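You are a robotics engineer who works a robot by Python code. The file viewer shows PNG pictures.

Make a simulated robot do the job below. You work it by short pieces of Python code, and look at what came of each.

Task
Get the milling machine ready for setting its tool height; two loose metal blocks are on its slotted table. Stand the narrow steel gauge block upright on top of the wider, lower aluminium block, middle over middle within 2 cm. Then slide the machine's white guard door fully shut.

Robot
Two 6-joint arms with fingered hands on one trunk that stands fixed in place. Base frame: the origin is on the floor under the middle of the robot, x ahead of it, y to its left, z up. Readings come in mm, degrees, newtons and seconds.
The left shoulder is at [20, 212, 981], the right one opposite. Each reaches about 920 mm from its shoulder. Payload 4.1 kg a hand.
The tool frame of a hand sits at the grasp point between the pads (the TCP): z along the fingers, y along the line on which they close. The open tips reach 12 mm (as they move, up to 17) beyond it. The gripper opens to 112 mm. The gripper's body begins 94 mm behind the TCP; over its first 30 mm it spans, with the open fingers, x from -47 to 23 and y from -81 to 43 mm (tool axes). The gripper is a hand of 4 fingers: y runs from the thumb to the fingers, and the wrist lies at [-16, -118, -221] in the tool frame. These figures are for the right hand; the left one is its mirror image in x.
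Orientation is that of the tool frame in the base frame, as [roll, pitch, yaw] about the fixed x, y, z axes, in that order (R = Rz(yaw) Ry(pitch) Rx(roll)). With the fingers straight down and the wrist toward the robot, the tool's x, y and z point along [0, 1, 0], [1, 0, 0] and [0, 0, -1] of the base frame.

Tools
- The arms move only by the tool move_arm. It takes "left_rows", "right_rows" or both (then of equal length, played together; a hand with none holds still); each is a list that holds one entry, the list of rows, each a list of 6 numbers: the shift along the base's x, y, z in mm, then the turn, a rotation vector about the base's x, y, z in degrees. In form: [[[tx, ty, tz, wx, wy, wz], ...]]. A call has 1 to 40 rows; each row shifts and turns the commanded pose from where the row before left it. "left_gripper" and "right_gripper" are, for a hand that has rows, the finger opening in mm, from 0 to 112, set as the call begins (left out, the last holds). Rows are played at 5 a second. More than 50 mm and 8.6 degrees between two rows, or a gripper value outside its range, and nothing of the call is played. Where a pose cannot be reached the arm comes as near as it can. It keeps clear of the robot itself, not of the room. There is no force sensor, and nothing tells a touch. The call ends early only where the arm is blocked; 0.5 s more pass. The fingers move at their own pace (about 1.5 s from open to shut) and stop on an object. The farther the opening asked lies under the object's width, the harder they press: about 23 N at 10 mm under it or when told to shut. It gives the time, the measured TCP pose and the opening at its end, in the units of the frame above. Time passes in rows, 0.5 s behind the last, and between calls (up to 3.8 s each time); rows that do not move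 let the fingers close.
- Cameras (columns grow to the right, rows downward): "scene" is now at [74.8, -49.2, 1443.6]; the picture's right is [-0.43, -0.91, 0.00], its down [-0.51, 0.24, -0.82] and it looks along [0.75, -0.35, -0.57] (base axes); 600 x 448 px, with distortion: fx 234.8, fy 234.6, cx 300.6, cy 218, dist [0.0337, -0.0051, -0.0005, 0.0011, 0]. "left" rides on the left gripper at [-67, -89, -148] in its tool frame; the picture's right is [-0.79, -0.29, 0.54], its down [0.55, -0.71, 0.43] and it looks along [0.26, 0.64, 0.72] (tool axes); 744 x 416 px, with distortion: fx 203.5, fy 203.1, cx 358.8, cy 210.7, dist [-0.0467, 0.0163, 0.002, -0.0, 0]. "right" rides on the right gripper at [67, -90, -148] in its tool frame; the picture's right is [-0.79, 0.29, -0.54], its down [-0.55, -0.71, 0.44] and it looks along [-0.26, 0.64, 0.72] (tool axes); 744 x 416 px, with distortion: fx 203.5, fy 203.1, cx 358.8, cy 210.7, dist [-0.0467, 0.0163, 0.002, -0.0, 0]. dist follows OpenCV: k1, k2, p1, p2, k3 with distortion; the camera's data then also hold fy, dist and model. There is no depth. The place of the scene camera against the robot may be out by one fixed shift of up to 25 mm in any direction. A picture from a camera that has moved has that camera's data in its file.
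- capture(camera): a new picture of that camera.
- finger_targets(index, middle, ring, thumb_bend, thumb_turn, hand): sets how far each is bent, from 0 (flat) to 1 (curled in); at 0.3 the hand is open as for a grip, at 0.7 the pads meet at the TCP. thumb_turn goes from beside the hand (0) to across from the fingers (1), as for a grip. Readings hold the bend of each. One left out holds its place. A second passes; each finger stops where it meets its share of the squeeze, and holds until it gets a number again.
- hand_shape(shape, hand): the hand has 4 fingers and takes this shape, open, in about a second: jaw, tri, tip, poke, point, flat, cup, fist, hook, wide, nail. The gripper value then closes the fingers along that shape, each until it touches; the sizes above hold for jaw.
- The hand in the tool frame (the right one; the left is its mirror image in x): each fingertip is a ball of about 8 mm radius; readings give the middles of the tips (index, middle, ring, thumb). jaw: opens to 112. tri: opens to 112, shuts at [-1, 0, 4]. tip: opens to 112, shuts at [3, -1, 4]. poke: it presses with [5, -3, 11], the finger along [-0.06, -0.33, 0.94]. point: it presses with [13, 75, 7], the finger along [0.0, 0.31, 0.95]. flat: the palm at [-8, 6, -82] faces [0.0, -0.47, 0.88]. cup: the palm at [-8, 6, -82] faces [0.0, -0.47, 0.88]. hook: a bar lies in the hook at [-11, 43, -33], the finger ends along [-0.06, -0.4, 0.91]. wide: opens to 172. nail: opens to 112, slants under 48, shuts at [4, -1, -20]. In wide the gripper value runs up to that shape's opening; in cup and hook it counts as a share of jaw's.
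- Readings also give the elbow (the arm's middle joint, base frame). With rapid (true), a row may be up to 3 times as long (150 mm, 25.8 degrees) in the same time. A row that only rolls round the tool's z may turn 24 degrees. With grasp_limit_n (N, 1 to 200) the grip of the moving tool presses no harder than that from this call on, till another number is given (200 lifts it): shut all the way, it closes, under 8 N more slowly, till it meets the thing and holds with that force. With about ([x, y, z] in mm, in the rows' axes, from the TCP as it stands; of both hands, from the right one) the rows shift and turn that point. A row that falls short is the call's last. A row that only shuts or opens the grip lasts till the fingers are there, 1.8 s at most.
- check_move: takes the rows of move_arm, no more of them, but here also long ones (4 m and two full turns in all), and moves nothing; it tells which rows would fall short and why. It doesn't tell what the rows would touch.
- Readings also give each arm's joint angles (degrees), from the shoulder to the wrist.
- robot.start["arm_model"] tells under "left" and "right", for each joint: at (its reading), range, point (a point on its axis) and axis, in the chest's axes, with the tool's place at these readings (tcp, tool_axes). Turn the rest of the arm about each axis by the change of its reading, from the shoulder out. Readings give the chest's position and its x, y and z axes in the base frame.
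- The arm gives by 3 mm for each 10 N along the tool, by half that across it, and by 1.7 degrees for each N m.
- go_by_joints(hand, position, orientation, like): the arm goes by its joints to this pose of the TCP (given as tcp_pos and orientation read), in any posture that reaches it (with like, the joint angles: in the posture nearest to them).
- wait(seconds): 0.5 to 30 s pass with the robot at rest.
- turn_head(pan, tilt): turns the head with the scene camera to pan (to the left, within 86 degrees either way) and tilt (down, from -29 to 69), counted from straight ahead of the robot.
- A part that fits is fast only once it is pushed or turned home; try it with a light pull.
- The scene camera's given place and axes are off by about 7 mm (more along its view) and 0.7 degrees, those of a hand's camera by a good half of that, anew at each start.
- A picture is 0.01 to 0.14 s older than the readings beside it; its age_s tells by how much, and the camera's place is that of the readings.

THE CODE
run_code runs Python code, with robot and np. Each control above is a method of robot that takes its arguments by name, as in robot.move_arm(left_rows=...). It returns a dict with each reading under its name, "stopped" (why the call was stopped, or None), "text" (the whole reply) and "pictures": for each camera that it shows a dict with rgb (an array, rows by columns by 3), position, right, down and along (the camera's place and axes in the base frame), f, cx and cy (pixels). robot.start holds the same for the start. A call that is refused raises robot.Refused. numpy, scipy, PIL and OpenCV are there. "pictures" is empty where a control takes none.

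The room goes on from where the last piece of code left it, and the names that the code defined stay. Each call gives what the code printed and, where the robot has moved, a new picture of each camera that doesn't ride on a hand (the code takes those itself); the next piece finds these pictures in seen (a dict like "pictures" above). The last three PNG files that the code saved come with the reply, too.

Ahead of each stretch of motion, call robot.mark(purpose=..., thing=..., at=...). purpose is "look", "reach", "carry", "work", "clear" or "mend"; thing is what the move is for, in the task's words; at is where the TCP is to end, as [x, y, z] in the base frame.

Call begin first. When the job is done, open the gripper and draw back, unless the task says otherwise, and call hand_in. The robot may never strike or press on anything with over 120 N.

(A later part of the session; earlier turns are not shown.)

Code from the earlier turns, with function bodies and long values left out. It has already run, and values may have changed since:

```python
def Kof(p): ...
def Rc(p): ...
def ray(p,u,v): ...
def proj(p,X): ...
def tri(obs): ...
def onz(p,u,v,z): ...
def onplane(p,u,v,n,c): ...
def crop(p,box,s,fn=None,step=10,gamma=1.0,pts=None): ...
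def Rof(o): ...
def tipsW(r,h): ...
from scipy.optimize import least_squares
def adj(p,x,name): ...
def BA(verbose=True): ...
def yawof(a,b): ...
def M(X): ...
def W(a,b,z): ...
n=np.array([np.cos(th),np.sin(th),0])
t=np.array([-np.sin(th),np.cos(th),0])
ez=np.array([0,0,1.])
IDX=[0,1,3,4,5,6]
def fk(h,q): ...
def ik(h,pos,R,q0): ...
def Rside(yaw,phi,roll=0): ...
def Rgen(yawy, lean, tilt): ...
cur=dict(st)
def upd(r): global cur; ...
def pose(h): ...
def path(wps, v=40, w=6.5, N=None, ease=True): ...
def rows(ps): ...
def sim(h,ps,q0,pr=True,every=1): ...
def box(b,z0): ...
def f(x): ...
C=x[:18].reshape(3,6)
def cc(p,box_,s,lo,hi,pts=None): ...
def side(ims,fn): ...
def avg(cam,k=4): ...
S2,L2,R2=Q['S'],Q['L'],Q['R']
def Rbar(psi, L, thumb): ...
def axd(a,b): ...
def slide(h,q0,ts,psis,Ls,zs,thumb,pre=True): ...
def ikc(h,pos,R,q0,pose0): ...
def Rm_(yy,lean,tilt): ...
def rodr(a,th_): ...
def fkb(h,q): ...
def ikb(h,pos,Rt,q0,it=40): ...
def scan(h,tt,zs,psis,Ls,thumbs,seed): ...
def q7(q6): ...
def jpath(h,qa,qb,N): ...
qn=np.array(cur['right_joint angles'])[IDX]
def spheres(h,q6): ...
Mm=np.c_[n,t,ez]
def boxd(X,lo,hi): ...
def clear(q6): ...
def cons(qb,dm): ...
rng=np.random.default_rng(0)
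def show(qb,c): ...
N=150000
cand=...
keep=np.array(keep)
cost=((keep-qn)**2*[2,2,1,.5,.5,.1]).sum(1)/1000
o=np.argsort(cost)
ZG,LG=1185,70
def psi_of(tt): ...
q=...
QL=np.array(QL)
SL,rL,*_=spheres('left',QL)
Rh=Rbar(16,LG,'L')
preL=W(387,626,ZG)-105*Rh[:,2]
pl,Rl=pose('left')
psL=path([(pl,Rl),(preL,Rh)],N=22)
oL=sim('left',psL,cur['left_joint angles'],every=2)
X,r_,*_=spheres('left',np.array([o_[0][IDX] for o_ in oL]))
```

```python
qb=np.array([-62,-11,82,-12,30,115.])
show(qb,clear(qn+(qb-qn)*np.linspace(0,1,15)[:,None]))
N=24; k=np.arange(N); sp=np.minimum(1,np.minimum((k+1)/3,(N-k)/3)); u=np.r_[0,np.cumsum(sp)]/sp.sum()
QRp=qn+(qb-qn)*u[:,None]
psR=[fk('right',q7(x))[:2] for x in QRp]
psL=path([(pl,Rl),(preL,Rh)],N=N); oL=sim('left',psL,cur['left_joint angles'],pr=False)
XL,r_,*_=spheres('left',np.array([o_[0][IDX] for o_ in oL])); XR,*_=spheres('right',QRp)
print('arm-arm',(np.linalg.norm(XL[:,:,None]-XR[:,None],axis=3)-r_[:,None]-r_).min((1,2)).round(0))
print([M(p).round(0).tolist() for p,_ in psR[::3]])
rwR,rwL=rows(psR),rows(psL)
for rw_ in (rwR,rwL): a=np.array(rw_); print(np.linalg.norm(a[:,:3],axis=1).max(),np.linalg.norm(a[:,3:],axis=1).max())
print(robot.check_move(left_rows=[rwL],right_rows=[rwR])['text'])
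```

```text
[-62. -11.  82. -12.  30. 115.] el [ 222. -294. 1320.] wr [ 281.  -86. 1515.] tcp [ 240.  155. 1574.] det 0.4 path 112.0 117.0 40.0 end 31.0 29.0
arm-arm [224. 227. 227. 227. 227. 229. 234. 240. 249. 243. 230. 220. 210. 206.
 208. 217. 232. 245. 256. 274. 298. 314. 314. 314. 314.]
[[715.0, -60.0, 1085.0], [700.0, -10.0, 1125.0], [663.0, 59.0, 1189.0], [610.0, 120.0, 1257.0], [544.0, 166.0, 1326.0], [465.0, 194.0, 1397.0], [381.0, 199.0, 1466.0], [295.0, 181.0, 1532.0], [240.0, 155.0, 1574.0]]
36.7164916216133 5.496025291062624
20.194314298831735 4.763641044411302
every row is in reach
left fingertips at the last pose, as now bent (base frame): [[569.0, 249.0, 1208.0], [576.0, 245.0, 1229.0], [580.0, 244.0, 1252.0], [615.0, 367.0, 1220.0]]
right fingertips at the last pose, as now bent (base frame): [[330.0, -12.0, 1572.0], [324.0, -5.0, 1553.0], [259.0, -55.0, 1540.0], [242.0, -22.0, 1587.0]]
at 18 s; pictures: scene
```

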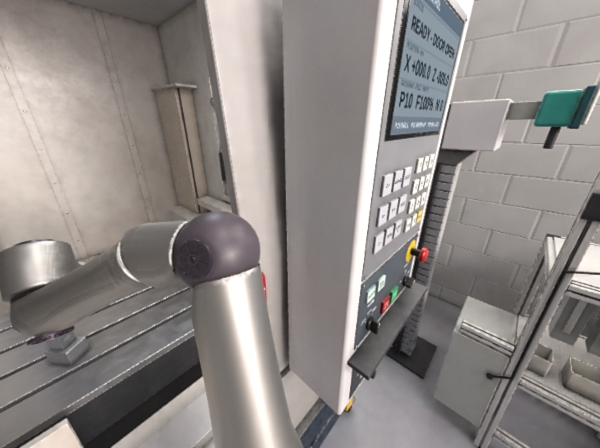

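```python
robot.mark(purpose="reach",thing="guard door handle",at=[float(x) for x in W(387,626,ZG).round(0)])
r=upd(robot.move_arm(left_rows=[rwL],right_rows=[rwR],left_gripper=85))
print(r['text'])
L8=avg('left',2); R8=avg('right',2)
L8a=adj(L8,C[1],'left')
mod=[W(387,626,z) for z in range(925,1500,50)]+[W(471,592,z) for z in range(775,1500,50)]+[W(427,702,z) for z in range(775,1500,50)]
crop(L8,(0,0,744,416),2,'a.png',step=50,pts=proj(L8a,mod))
crop(R8,(0,0,744,416),2,'b.png',step=50)
```

```text
time_s: 22.8
left_tcp_pos: [590.5, 308.5, 1220.7]
left_orientation: [-179.2, -70.0, -21.3]
left_finger_gap: 86.5
left_shape: jaw
left_bend: [0.4, 0.4, 0.4, 0.39, 0.99]
left_fingertips: [[-11.2, 50.1, 4.9], [10.6, 50.2, 3.6], [33.6, 50.6, 0.2], [-0.4, -51.0, 3.8]]
left_joint angles: [14.2, 22.1, 0.0, 49.7, 52.0, 82.8, -152.9]
left_elbow: [189.5, 364.8, 1277.7]
right_tcp_pos: [283.7, -19.5, 1572.8]
right_orientation: [-38.2, -64.3, -47.1]
right_finger_gap: 73.3
right_shape: tri
right_bend: [0.44, 0.44, 0.94, 0.44, 0.99]
right_fingertips: [[9.9, 43.4, 4.8], [-11.4, 44.0, 4.9], [-27.3, -20.8, -45.0], [0.2, -44.6, 2.4]]
right_joint angles: [-62.2, -11.2, 0.0, 82.2, -12.5, 30.1, 115.9]
right_elbow: [4.7, -371.9, 1317.3]
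left joints allow a turn about the tool's z of: [40.0, -140.0]
right joints allow a turn about the tool's z of: [50.0, -10.0]
chest position: [0.1, 1.4, 980.8]
chest axes: [[1.0, 0.0, 0.0], [0.0, 1.0, 0.0001], [0.0, -0.0001, 1.0]]
head pan, tilt: [-83.9, 21.9]
at 23 s; pictures: scene, a.png, b.png
```

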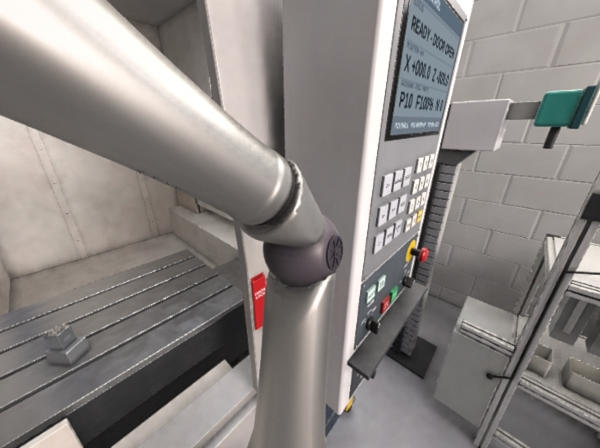

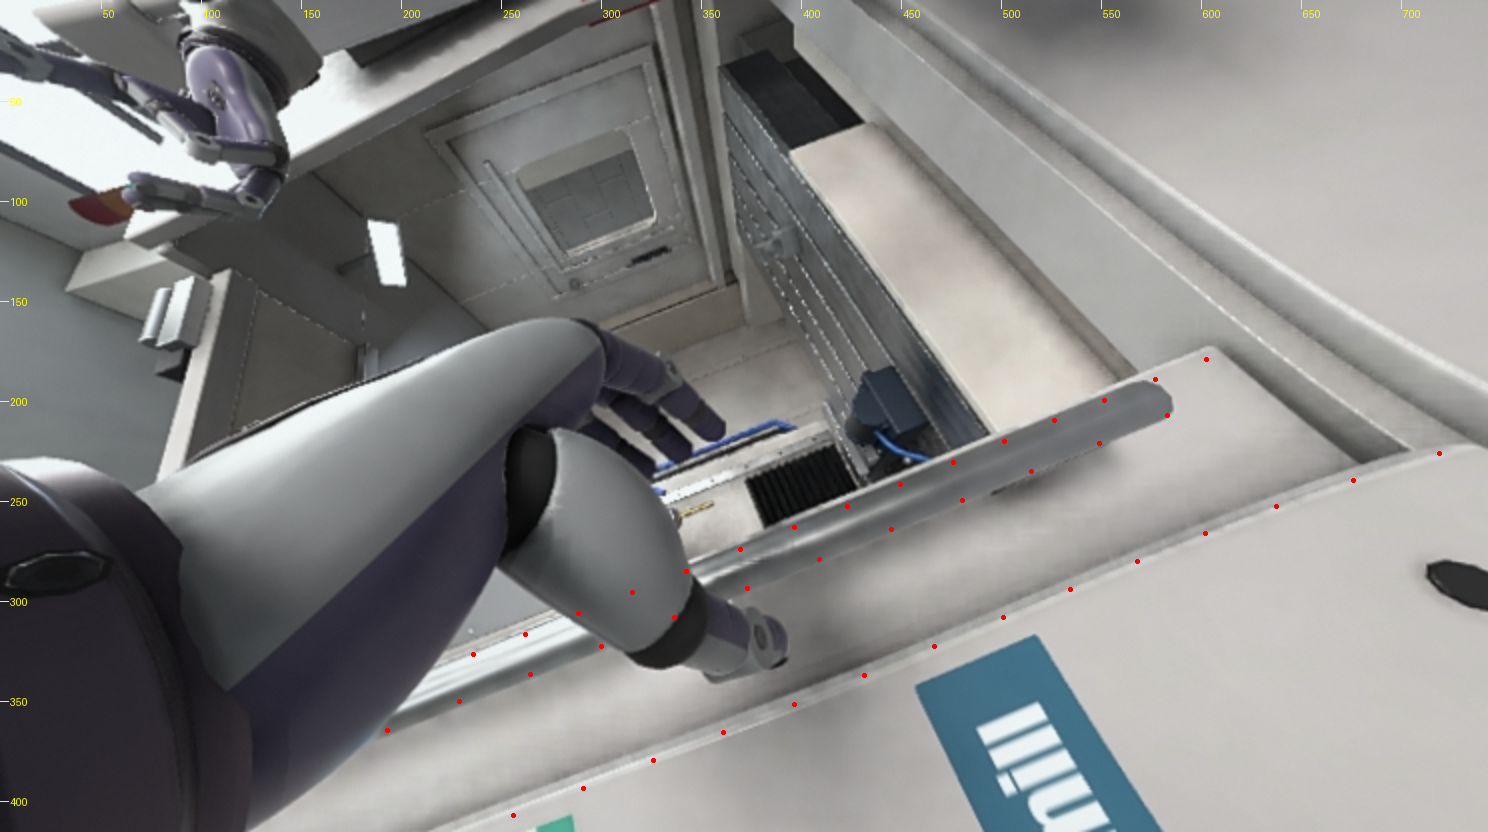

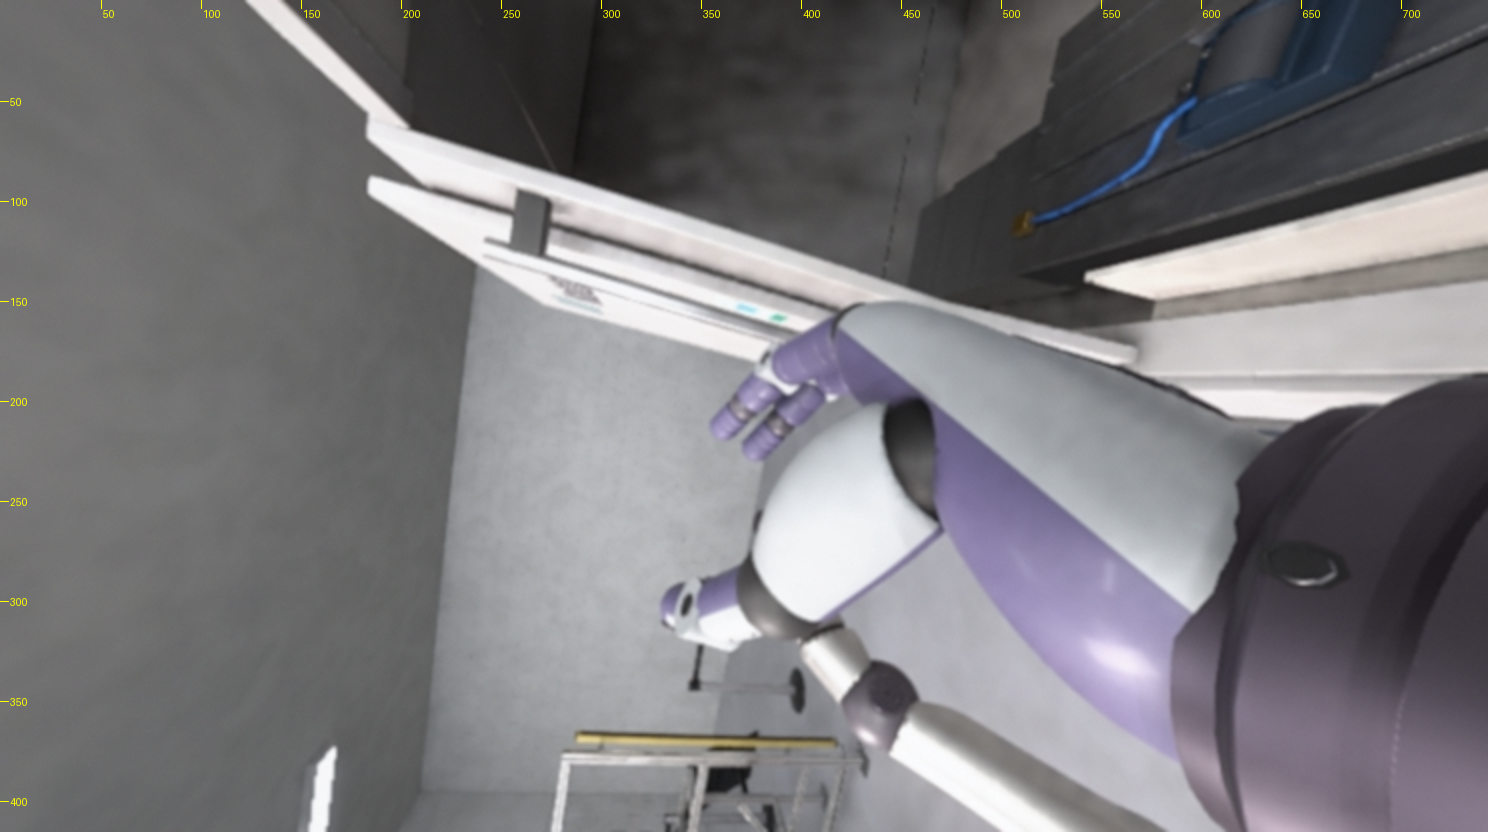

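```python
R8a=adj(R8,C[2],'right')
cc(L8,(330,160,620,340),5,30,230).save('a.png')
mod=[W(387,626,z) for z in range(925,1900,50)]+[W(471,592,z) for z in range(775,1900,50)]
cc(R8,(225,75,415,190),7,30,255,pts=proj(R8a,mod)).save('b.png')
```

```text
at 23 s; pictures: a.png, b.png
```

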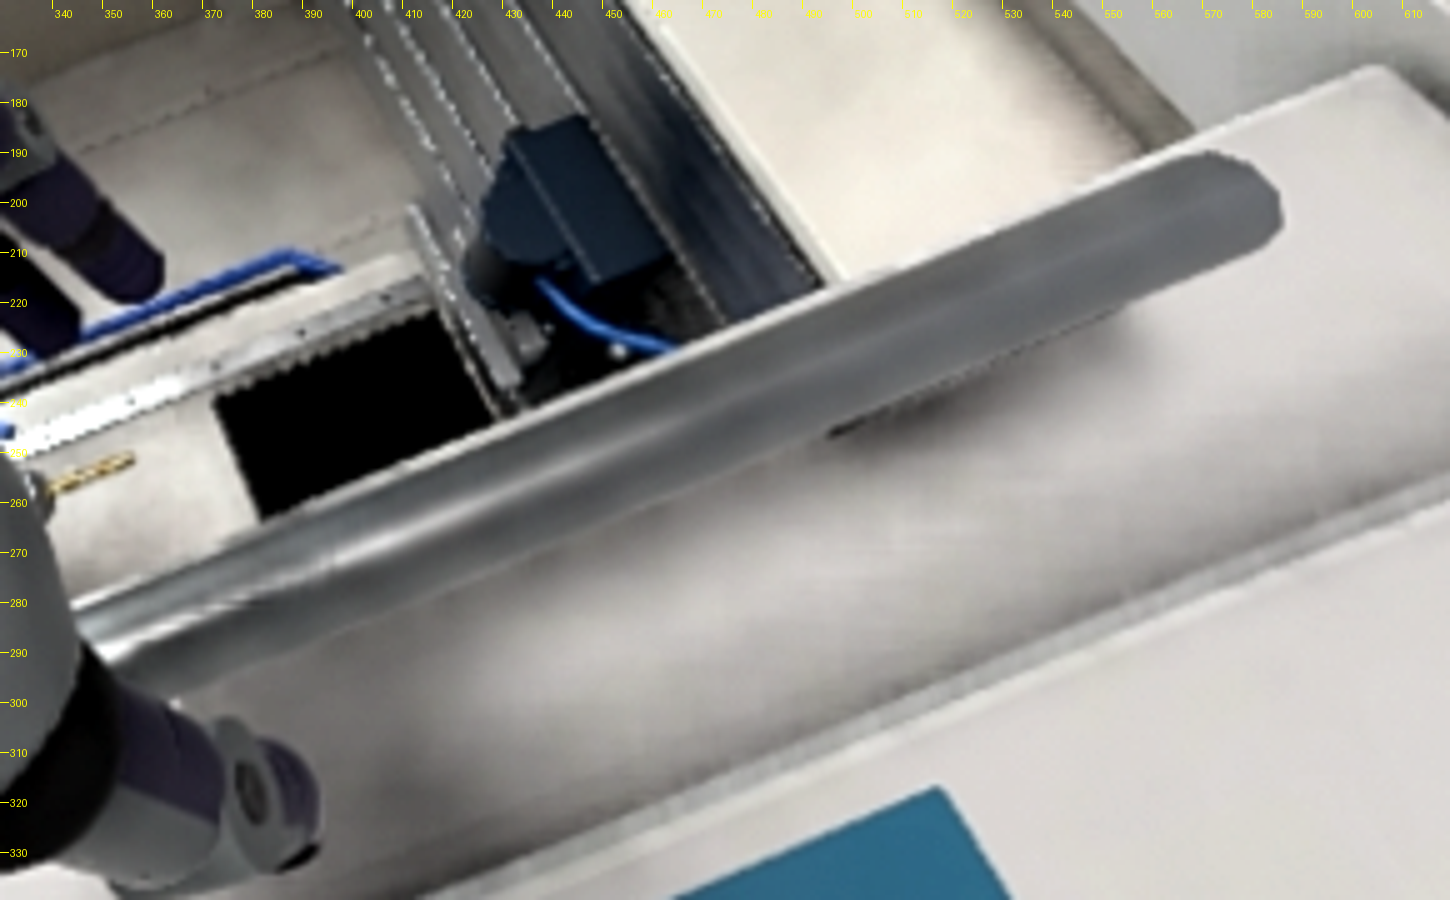

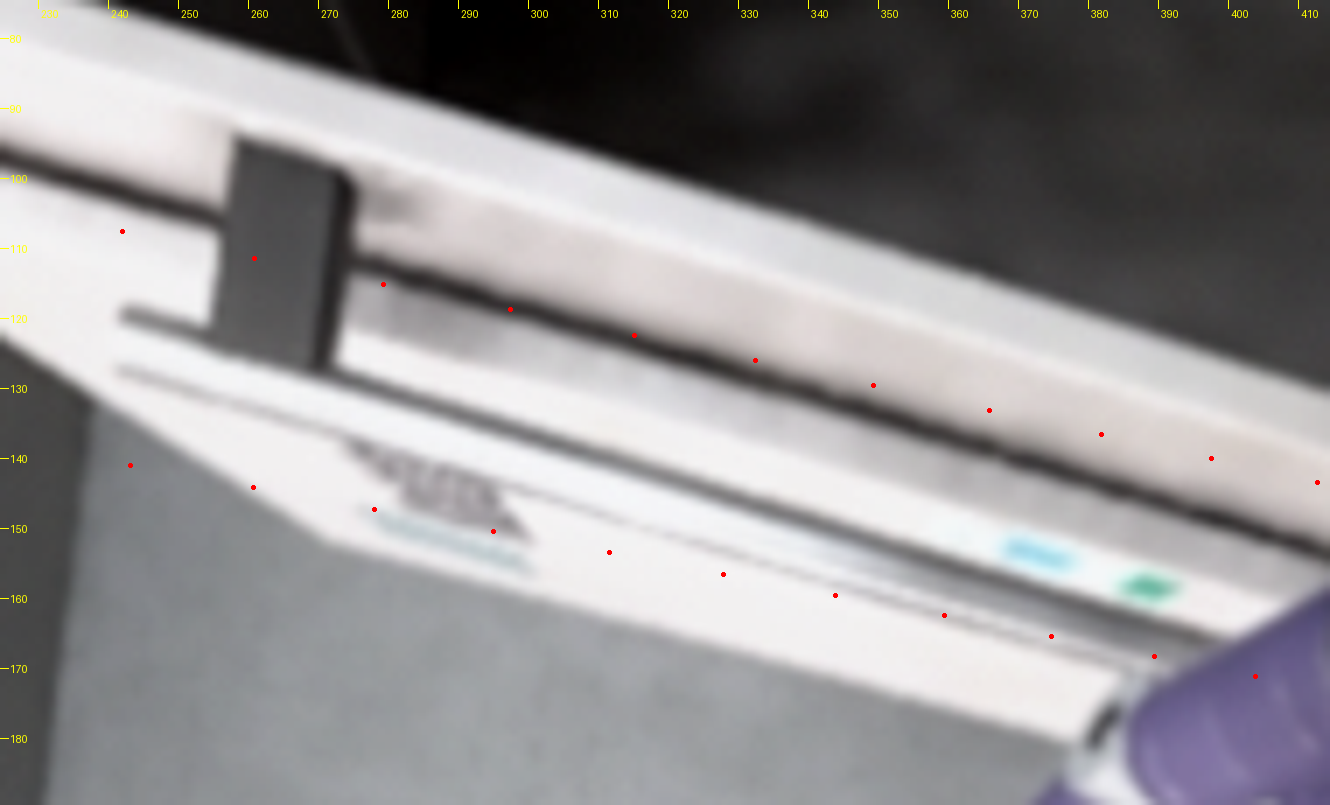

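```python
sil=[(L8a,[(565,191),(480,223),(400,256),(345,281)],[(580,209.5),(540,225.5),(480,251),(430,272),(368,298)]),
(R8a,[(243,118),(280,129),(340,148),(400,166.5)],[(243,128.5),(290,143),(340,157.5),(385,170.5)]),
(S2,[(6,183),(43,230),(86,284)],[(29,180),(60,226),(83,257)]),
(L2,[(235,304.5),(280,309.5)],[(242,294.5),(260,296.5)])]
def res(x):
    a=W(x[0],x[1],1185); d=ez+x[2]*n+x[4]*t; d/=np.linalg.norm(d); o_=[]
    for p,e1,e2 in sil:
        ds=[[ (lambda od:(a-od[0])@np.cross(od[1],d)/np.linalg.norm(np.cross(od[1],d)))(ray(p,*uv)) for uv in e] for e in (e1,e2)]
        sgn=np.sign(np.mean(ds[0])-np.mean(ds[1]))
        o_+=[v-sgn*x[3] for v in ds[0]]+[v+sgn*x[3] for v in ds[1]]
    return np.array(o_+[x[4]*100])
s=least_squares(res,[387,626,0.05,14,0]); print(s.x.round(3),s.fun.round(1))
BAR=s.x
# door edge and posts
for uv in ((604,172.5),(500,215),(382,263)): print('door edge L8',M(onplane(L8a,*uv,n-BAR[2]*ez,471-BAR[2]*768)))
for uv in ((185,67),(250,87),(340,111),(410,138),(567,180)): print('door edge R8',M(onplane(R8a,*uv,t,592)))
S9=avg('scene',2); S9a=adj(S9,C[0],'scene')
cc(S9,(190,190,310,400),5,0,255).save('a.png')
```

```text
[3.83973e+02 6.12371e+02 6.00000e-02 1.36740e+01 1.00000e-03] [  2.   -2.5  -3.3  -0.6   1.9   1.2   1.4   1.5   2.2  -9.1  -4.7   5.3
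  13.2  -8.2  -0.2   5.4   9.9   4.9  -0.7 -10.8   4.1   1.5  -4.2   0.6
  -7.9   2.2  -2.9   0.1]
door edge L8 [470.8 582.  763.2]
door edge L8 [482.8 580.7 964. ]
door edge L8 [ 496.9  578.2 1197.6]
door edge R8 [ 544.3  592.  2026. ]
door edge R8 [ 529.9  592.  1861.7]
door edge R8 [ 517.7  592.  1610.3]
door edge R8 [ 485.5  592.  1386.9]
door edge R8 [468.8 592.  761.2]
at 23 s; pictures: a.png
```

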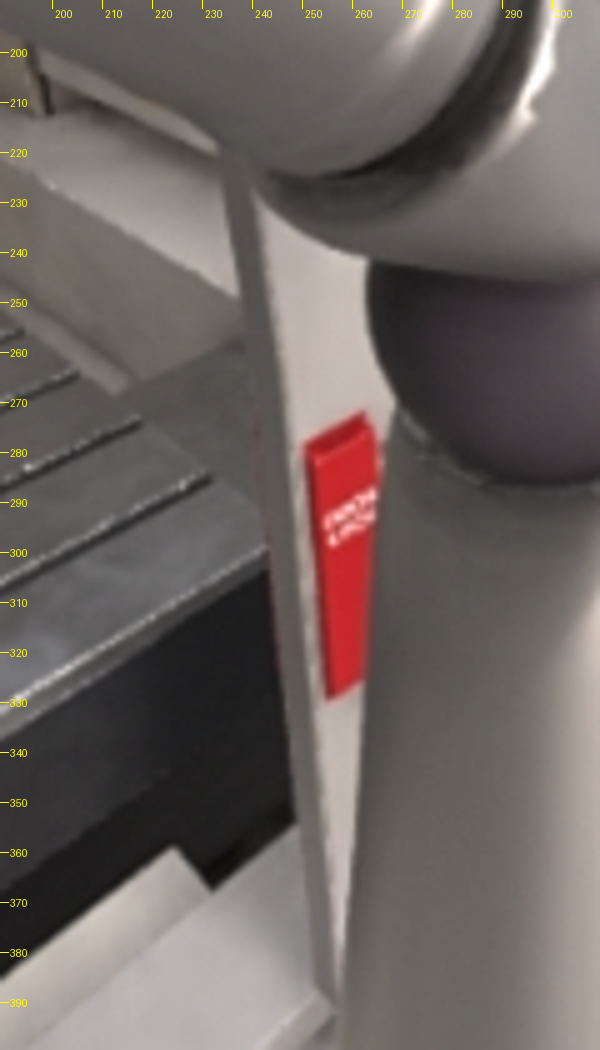

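```python
silall=sil; sil=[silall[0],silall[2],silall[3]]
s=least_squares(res,[387,626,0.0,14,0]); print(s.x.round(3),s.fun.round(1))
BAR=s.x
sil=[silall[1]]
for uv in silall[1][1]+silall[1][2]: print(M(onplane(R8a,*uv,t,BAR[1])))
for uv in ((151,298.5),(135,262),(115,228),(95,197),(82,175)): print('door front edge S',M(onplane(S2,*uv,t,581)))
for uv in ((256,390),(250,330),(246,280),(240.5,230)): print('post front edge S9',M(onplane(S9a,*uv,n,424)))
for uv in ((468.5,379.5),(520,325),(560,277),(599,232)): print('post front edge S',M(onplane(S2,*uv,n,424)))
cc(L8,(150,250,400,416),5,30,255,pts=proj(L8a,[W(BAR[0]+BAR[2]*(z-1185),BAR[1],z) for z in range(1100,1600,25)])).save('a.png')
```

```text
[3.79925e+02 6.12516e+02 5.00000e-03 1.39000e+01 0.00000e+00] [ 0.6 -2.9 -2.7  0.6  1.   0.5  0.9  1.1  2.  -1.4 -1.6 -3.4 -1.5  1.1
 -0.   1.1 -0.   3.6  1.3  0. ]
[ 448.9  612.5 1877.8]
[ 438.2  612.5 1773.2]
[ 417.1  612.5 1592.8]
[ 397.1  612.6 1395.6]
[ 419.8  612.5 1874.2]
[ 403.8  612.5 1739.7]
[ 388.8  612.5 1588.3]
[ 375.5  612.5 1442. ]
door front edge S [463.8 581.  780.3]
door front edge S [474.7 581.  934.2]
door front edge S [ 472.1  581.  1059.9]
door front edge S [ 467.   581.  1154.4]
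door front edge S [ 466.4  581.  1210.1]
post front edge S9 [ 424.  -332.8  786.1]
post front edge S9 [ 424.  -331.4 1001. ]
post front edge S9 [ 424.  -333.3 1143.3]
post front edge S9 [ 424.  -331.8 1263.6]
post front edge S [ 424.  -345.4  767.2]
post front edge S [ 424.  -347.6 1005.7]
post front edge S [ 424.  -341.3 1139.1]
post front edge S [ 424.  -338.  1229.7]
at 23 s; pictures: a.png
```

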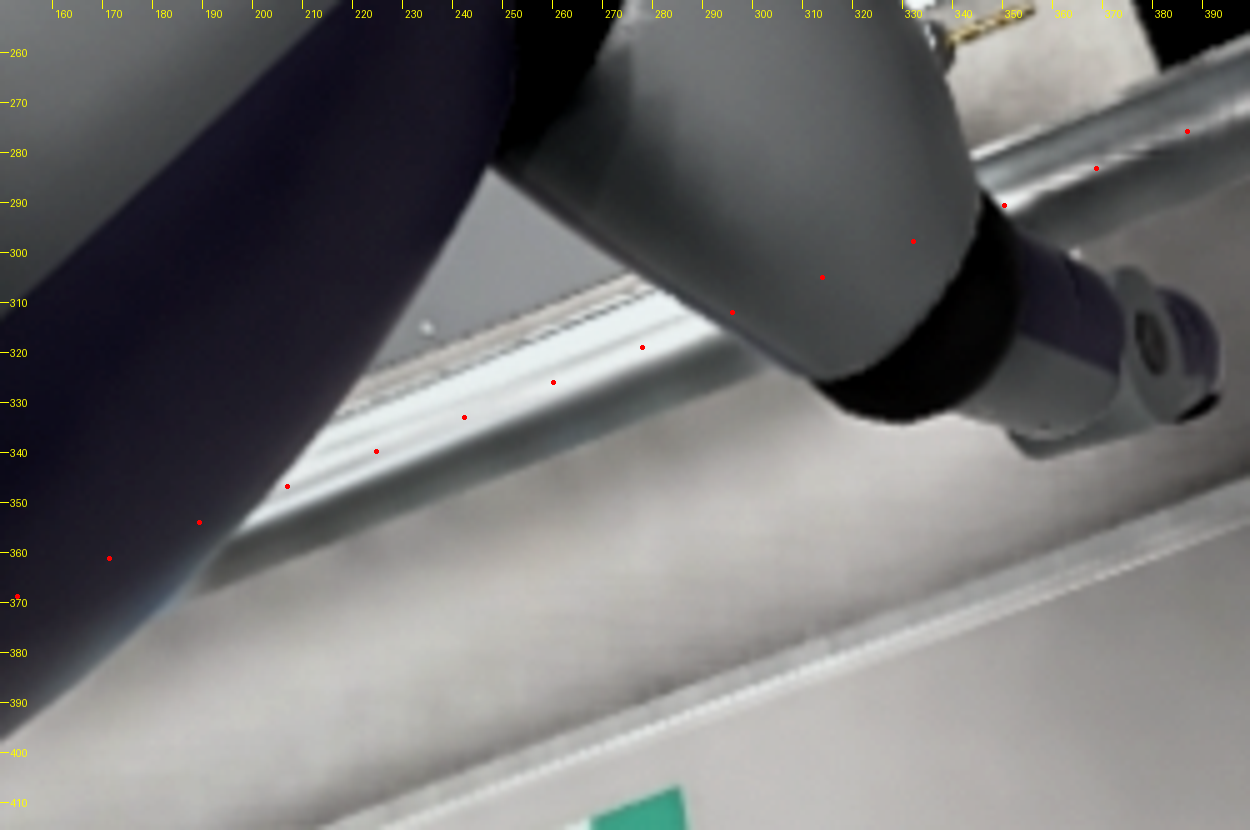

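```python
NB,TB=380.0,612.5
def grip_pose(tt,depth=10):
    ps_=np.interp(tt,[-330,TB],[-43,15]); a=np.radians(ps_)
    return W(NB,tt,ZG)+depth*(np.cos(a)*n+np.sin(a)*t),Rbar(ps_,LG,'L')
pl,Rl=pose('left'); g=grip_pose(TB)
psA=path([(pl,Rl),g],v=22)
psS=[grip_pose(tt) for tt in np.linspace(TB,-340,26)]
o_=sim('left',psA+psS[1:],cur['left_joint angles'],every=4)
print(robot.check_move(left_rows=[rows(psA+psS[1:])])['text'])
mod=[W(nn,tt,768) for nn in (425,449,539) for tt in range(-340,700,60)]+[W(424,-340,z) for z in range(768,1700,80)]
crop(L8,(200,0,744,260),3,'a.png',step=50,pts=proj(L8a,mod))
```

```text
0 [ 291.  599. 1221.] [  14.   22.   49.   52.   83. -153.] 0.0 el [ -65.  407. 1277.] wr [  64.  657. 1312.]
4 [ 350.  609. 1199.] [  11.   31.   41.   51.   81. -151.] 0.0 el [ -18.  427. 1249.] wr [ 124.  669. 1291.]
8 [ 390.  577. 1185.] [   6.   33.   44.   51.   77. -152.] 0.0 el [   0.  419. 1249.] wr [ 166.  648. 1276.]
12 [ 390.  423. 1185.] [  -5.   20.   73.   53.   67. -161.] 0.0 el [ -44.  359. 1304.] wr [ 181.  529. 1276.]
16 [ 390.  268. 1185.] [ -20.   14.   88.   56.   58. -164.] 0.0 el [ -62.  316. 1327.] wr [ 201.  408. 1276.]
20 [ 390.  114. 1185.] [ -38.   15.   95.   59.   49. -163.] 0.0 el [ -50.  280. 1337.] wr [ 226.  282. 1276.]
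24 [ 389.  -39. 1185.] [ -54.   23.   91.   63.   43. -162.] 0.0 el [ -11.  227. 1339.] wr [ 255.  153. 1276.]
28 [ 388. -193. 1185.] [ -67.   36.   77.   63.   42. -156.] 0.0 el [  39.  145. 1322.] wr [ 288.   18. 1276.]
32 [ 387. -347. 1185.] [ -77.   55.   49.   56.   46. -142.] 0.0 el [  86.   37. 1265.] wr [ 320. -122. 1276.]
every row is in reach
left fingertips at the last pose, as now bent (base frame): [[56.0, -520.0, 1173.0], [58.0, -527.0, 1194.0], [57.0, -531.0, 1216.0], [156.0, -505.0, 1183.0]]
at 23 s; pictures: scene, a.png
```

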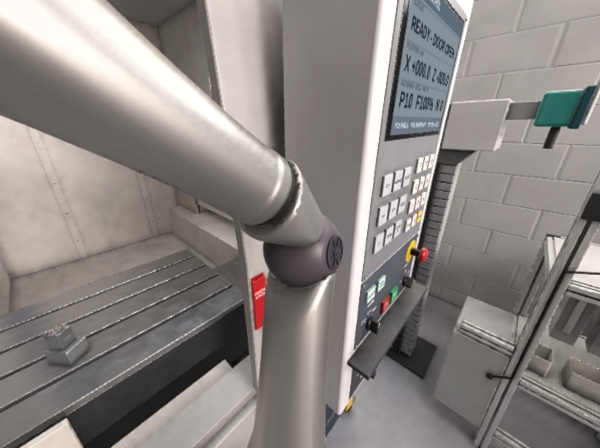

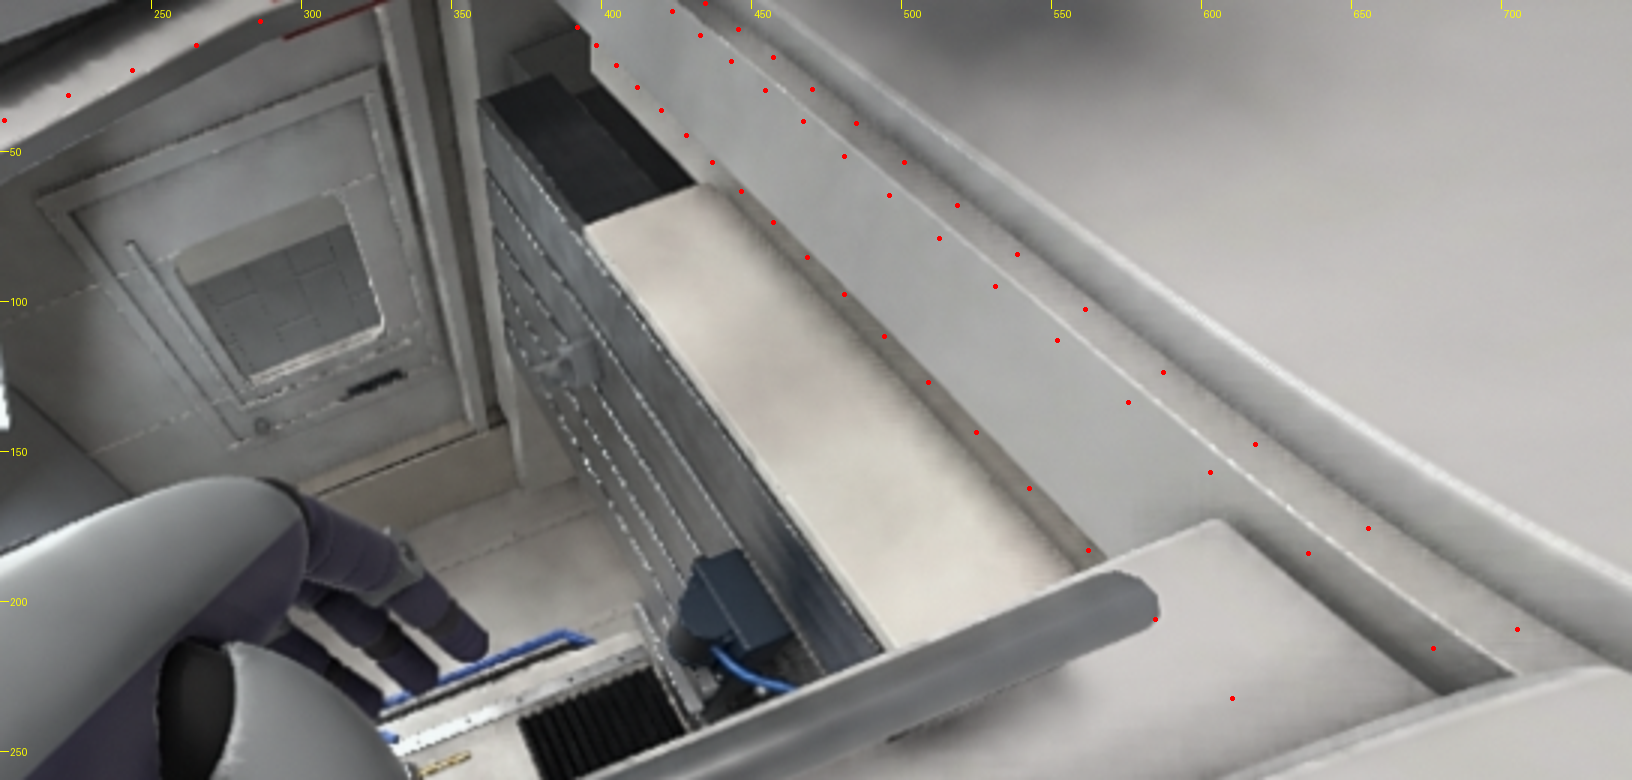

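```python
robot.mark(purpose="reach",thing="guard door handle",at=[float(x) for x in g[0].round(0)])
r=upd(robot.move_arm(left_rows=[rows(psA)],left_gripper=70))
L10=avg('left',1)
print(M(r['left_tcp_pos']),r['left_finger_gap'],r['stopped'])
barpts=lambda tt:[W(NB,tt,z) for z in range(1000,1400,25)]
crop(L10,(200,120,560,380),4,'a.png',step=20,pts=proj(adj(L10,C[1],'left'),barpts(TB)))
```

```text
[ 389.9  614.2 1184.8] 71.2 None
at 25 s; pictures: scene, a.png
```

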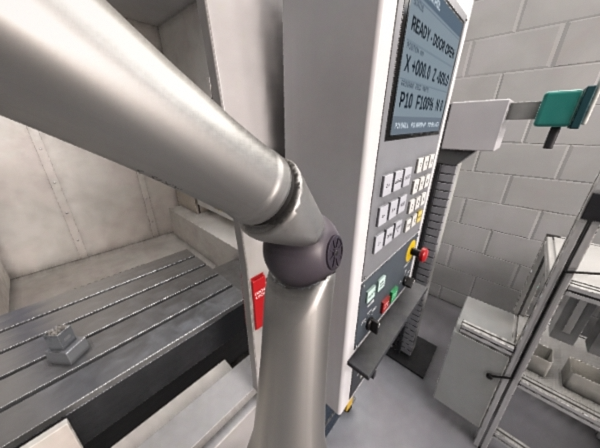

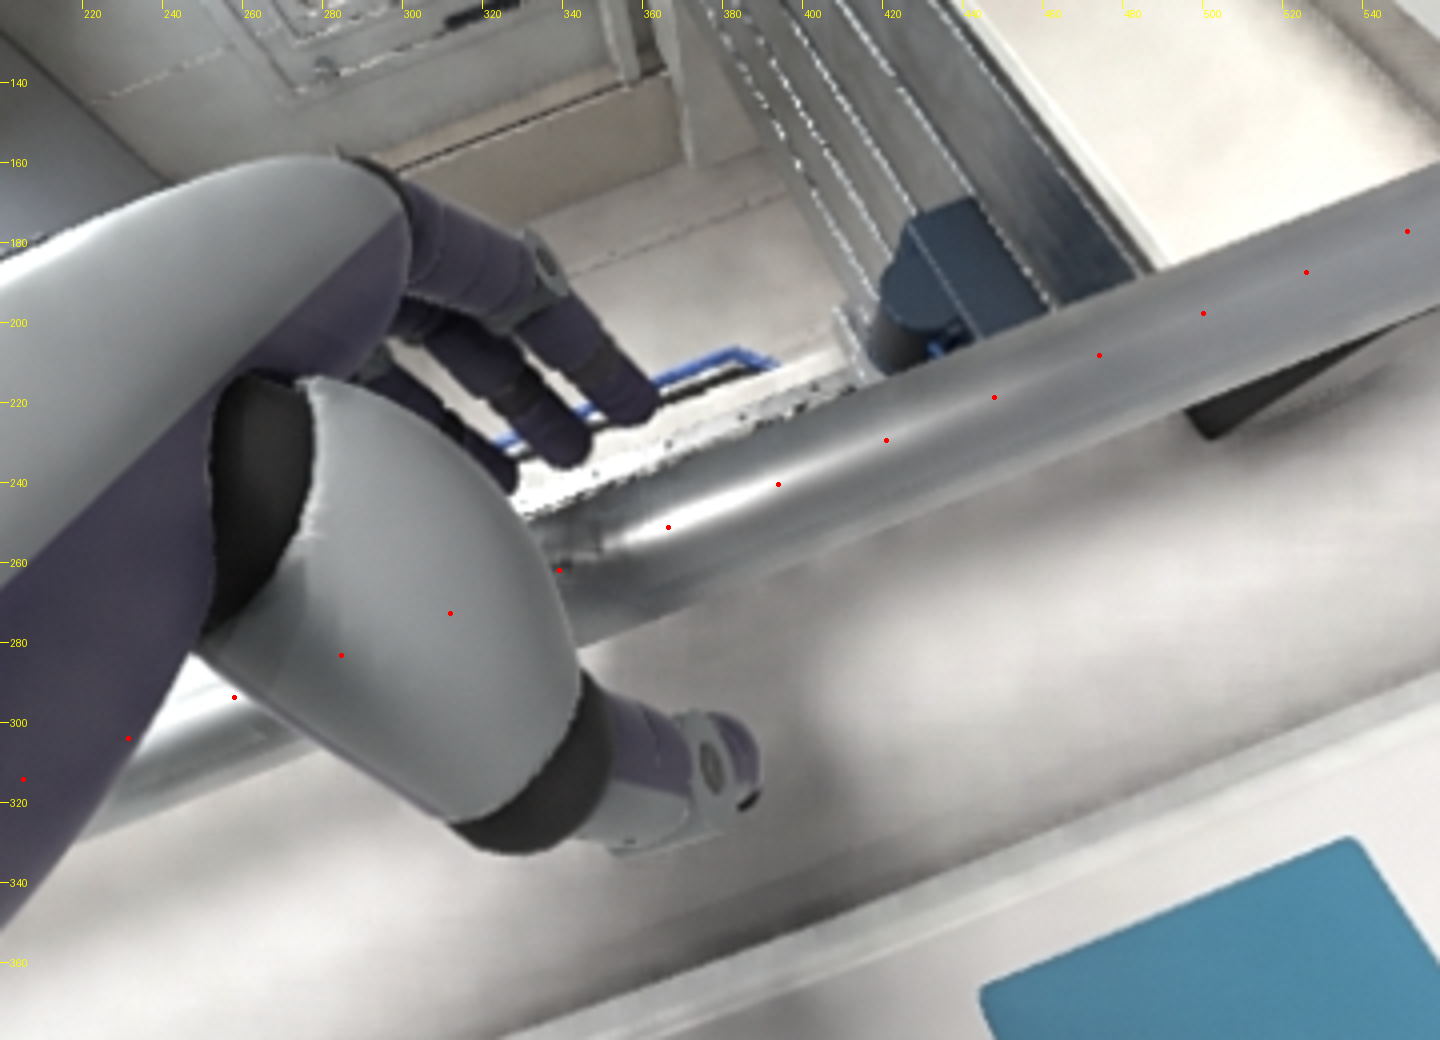

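```python
L10a=adj(L10,C[1],'left')
e10=(L10a,[(335,247),(420,213.5),(490,187),(558,160)],[(345,281),(420,252),(490,223),(555,197)])
for ss in ([silall[0],e10],[silall[0],silall[2],silall[3],e10]):
    sil=ss; s=least_squares(res,[387,616,0.0,14,0]); print(s.x.round(3),s.fun.round(1))
```

```text
[ 3.88902e+02  6.11873e+02 -3.70000e-02  1.56200e+01  4.00000e-03] [ 1.4 -2.1 -1.7  1.9  0.4 -0.3 -0.2 -0.1  0.6  0.3 -0.2  0.5 -0.  -0.3
  0.3 -0.3 -0.   0.4]
[ 3.80323e+02  6.13292e+02  4.00000e-03  1.40420e+01 -1.00000e-03] [-0.3 -3.8 -3.4 -0.  -0.2 -0.7 -0.2  0.2  1.1 -1.5 -1.7 -3.5 -1.3  1.3
  0.1  1.1  0.1  3.9  1.6 -0.1  0.   1.2  1.3  1.1  1.7  1.3  1.6 -0.1]
at 25 s; pictures: none, as the robot has not moved
```

```python
NB=385.0
g2=grip_pose(TB); d=g2[0]-g[0]
r=upd(robot.move_arm(left_rows=[[[*map(float,d),0,0,0]]+[[0,0,0,0,0,0]]*2],left_gripper=17))
print(M(r['left_tcp_pos']),r['left_finger_gap'],r['left_fingertips'],r['left_bend'],r['stopped'])
L11=avg('left',1)
crop(L11,(200,120,560,380),4,'a.png',step=20,pts=proj(adj(L11,C[1],'left'),barpts(TB)))
```

```text
[ 394.5  615.1 1185. ] 21.5 [[-8.7, 17.4, 5.1], [11.5, 18.3, 4.7], [30.4, 19.2, 0.0], [0.3, -21.2, 3.9]] [0.63, 0.63, 0.63, 0.62, 1.0] None
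at 26 s; pictures: scene, a.png
```

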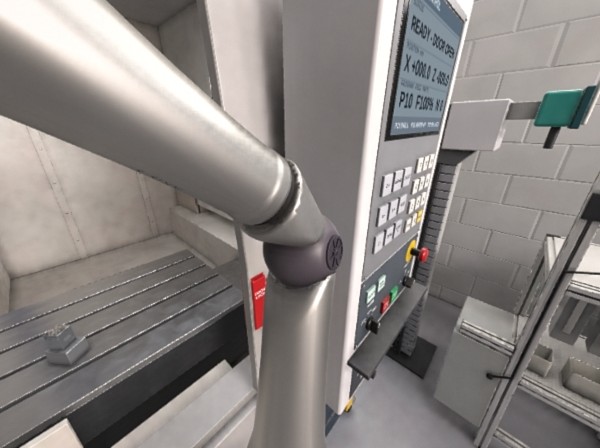

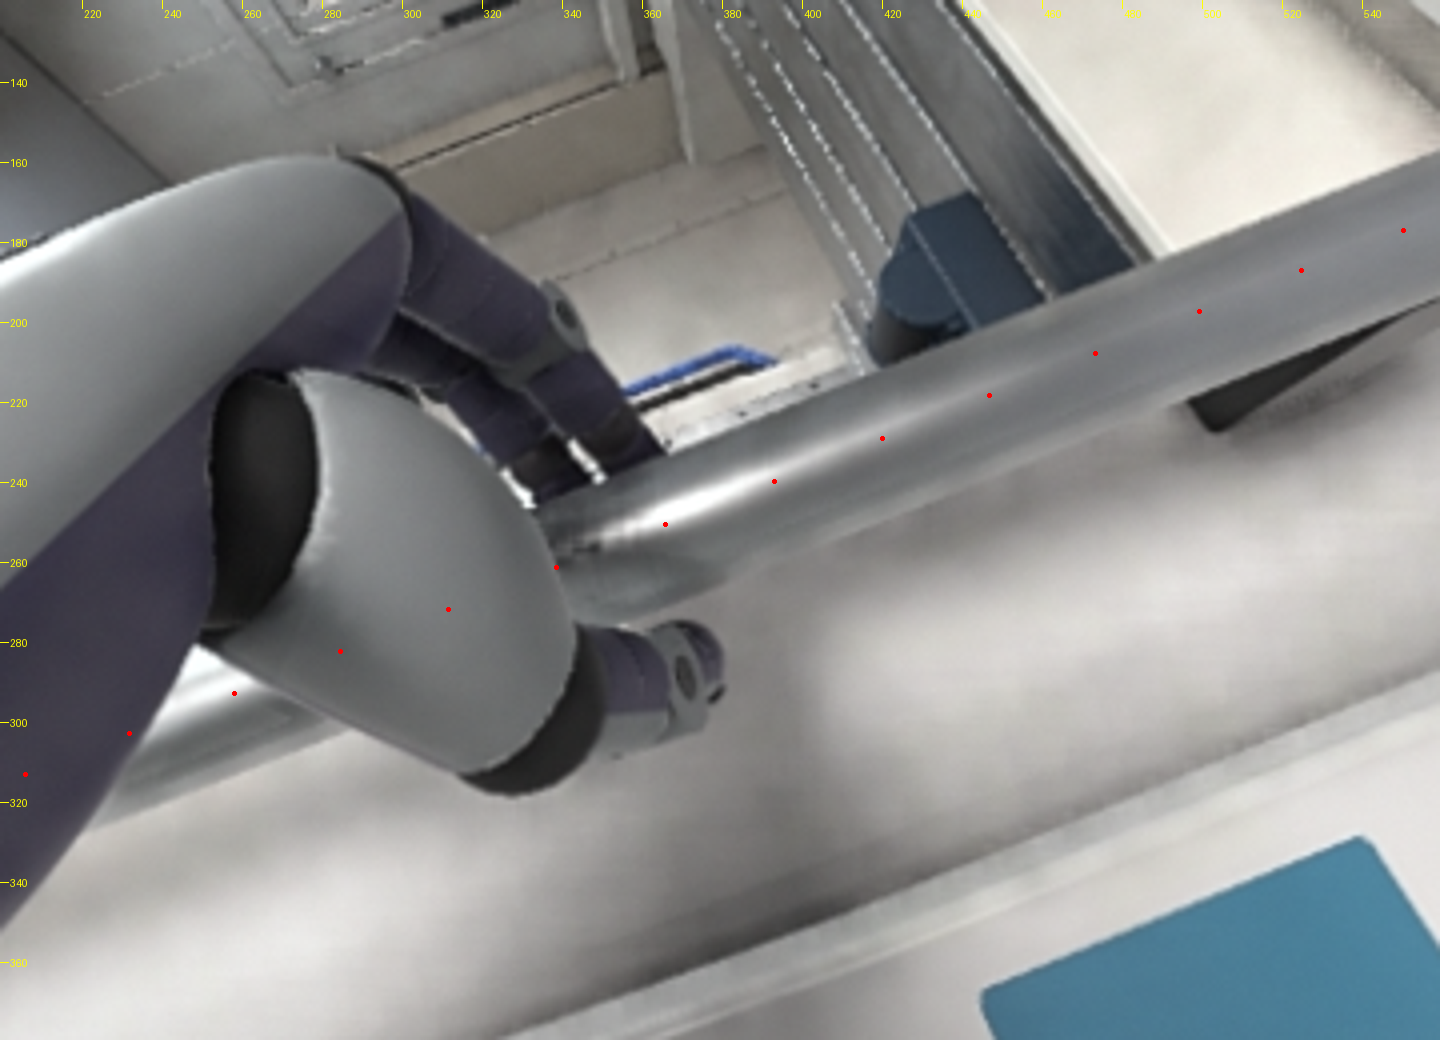

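```python
robot.mark(purpose="work",thing="white guard door",at=[float(x) for x in grip_pose(-312)[0].round(0)])
tts=TB-np.r_[0,np.cumsum([3,5,8,11,13,12,8,4])]
r=upd(robot.move_arm(left_rows=[rows([grip_pose(x) for x in tts])]))
tc=tts[-1]
print(tc,M(grip_pose(tc)[0]),M(r['left_tcp_pos']),r['left_finger_gap'],r['left_fingertips'],r['left_bend'],r['stopped'])
L12=avg('left',1)
crop(L12,(100,60,744,416),2,'a.png',step=50,pts=proj(adj(L12,C[1],'left'),barpts(tc)))
```

```text
548.5 [ 394.8  550.4 1185. ] [ 395.5  552.5 1183.7] 16.7 [[-8.3, 22.0, 6.0], [11.4, 15.9, 3.9], [30.1, 16.4, 0.2], [-2.2, -6.3, 0.2]] [0.59, 0.64, 0.64, 0.64, 1.0] None
at 28 s; pictures: scene, a.png
```

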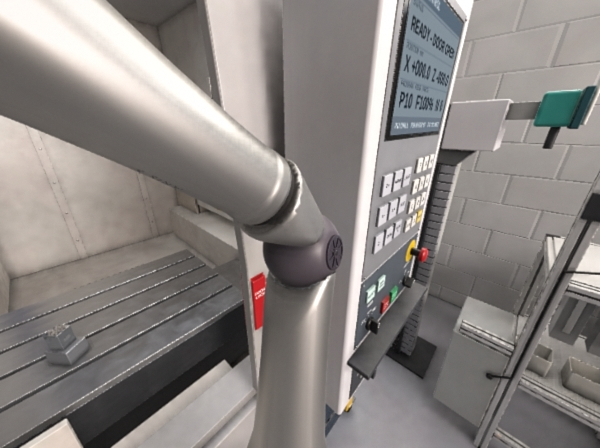

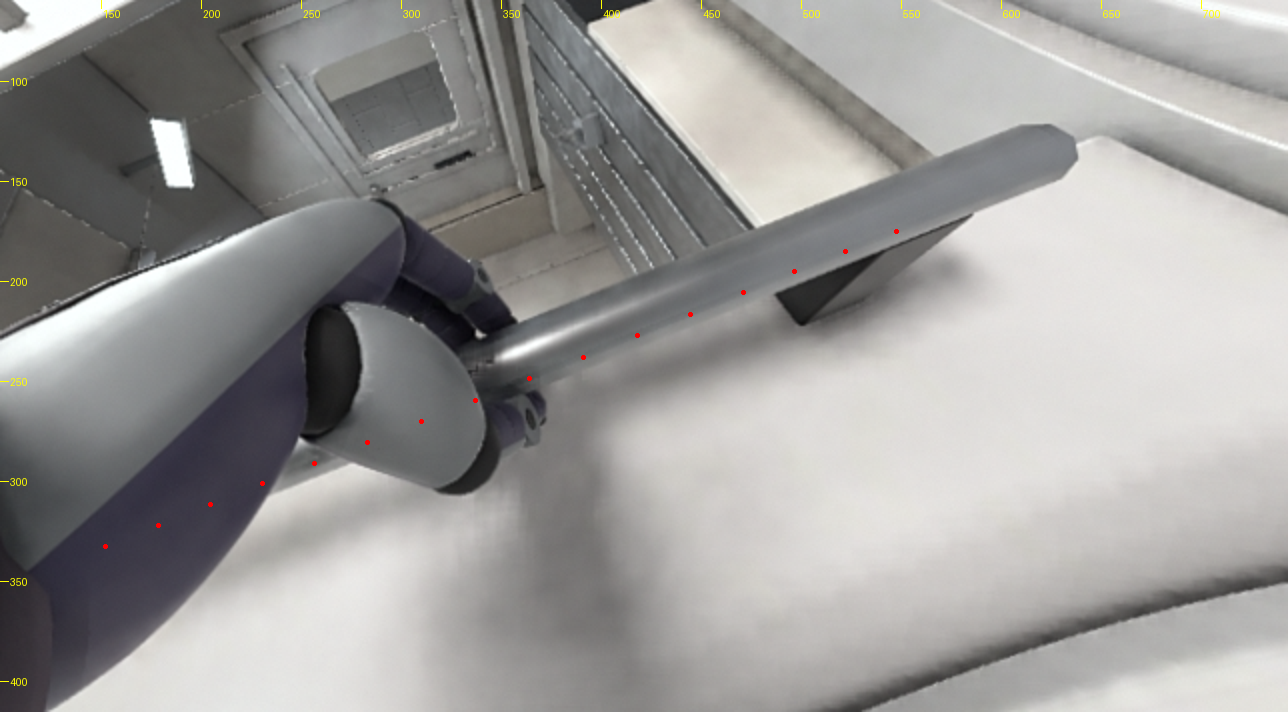

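```python
r=robot.capture(camera='left'); print(r['text'])
L13=r['pictures']['left']; L13a=adj(L13,C[1],'left')
if 'left_fingertips' in r: upd(r)
crop(L13,(260,160,460,340),7,'a.png',step=20,gamma=0.7,pts=proj(L13a,np.r_[barpts(tc),tipsW(cur,'left')]))
R13=avg('right',1); crop(R13,(225,60,600,400),3,'b.png',step=20)
```

```text
taken
at 28 s; pictures: a.png, b.png
```

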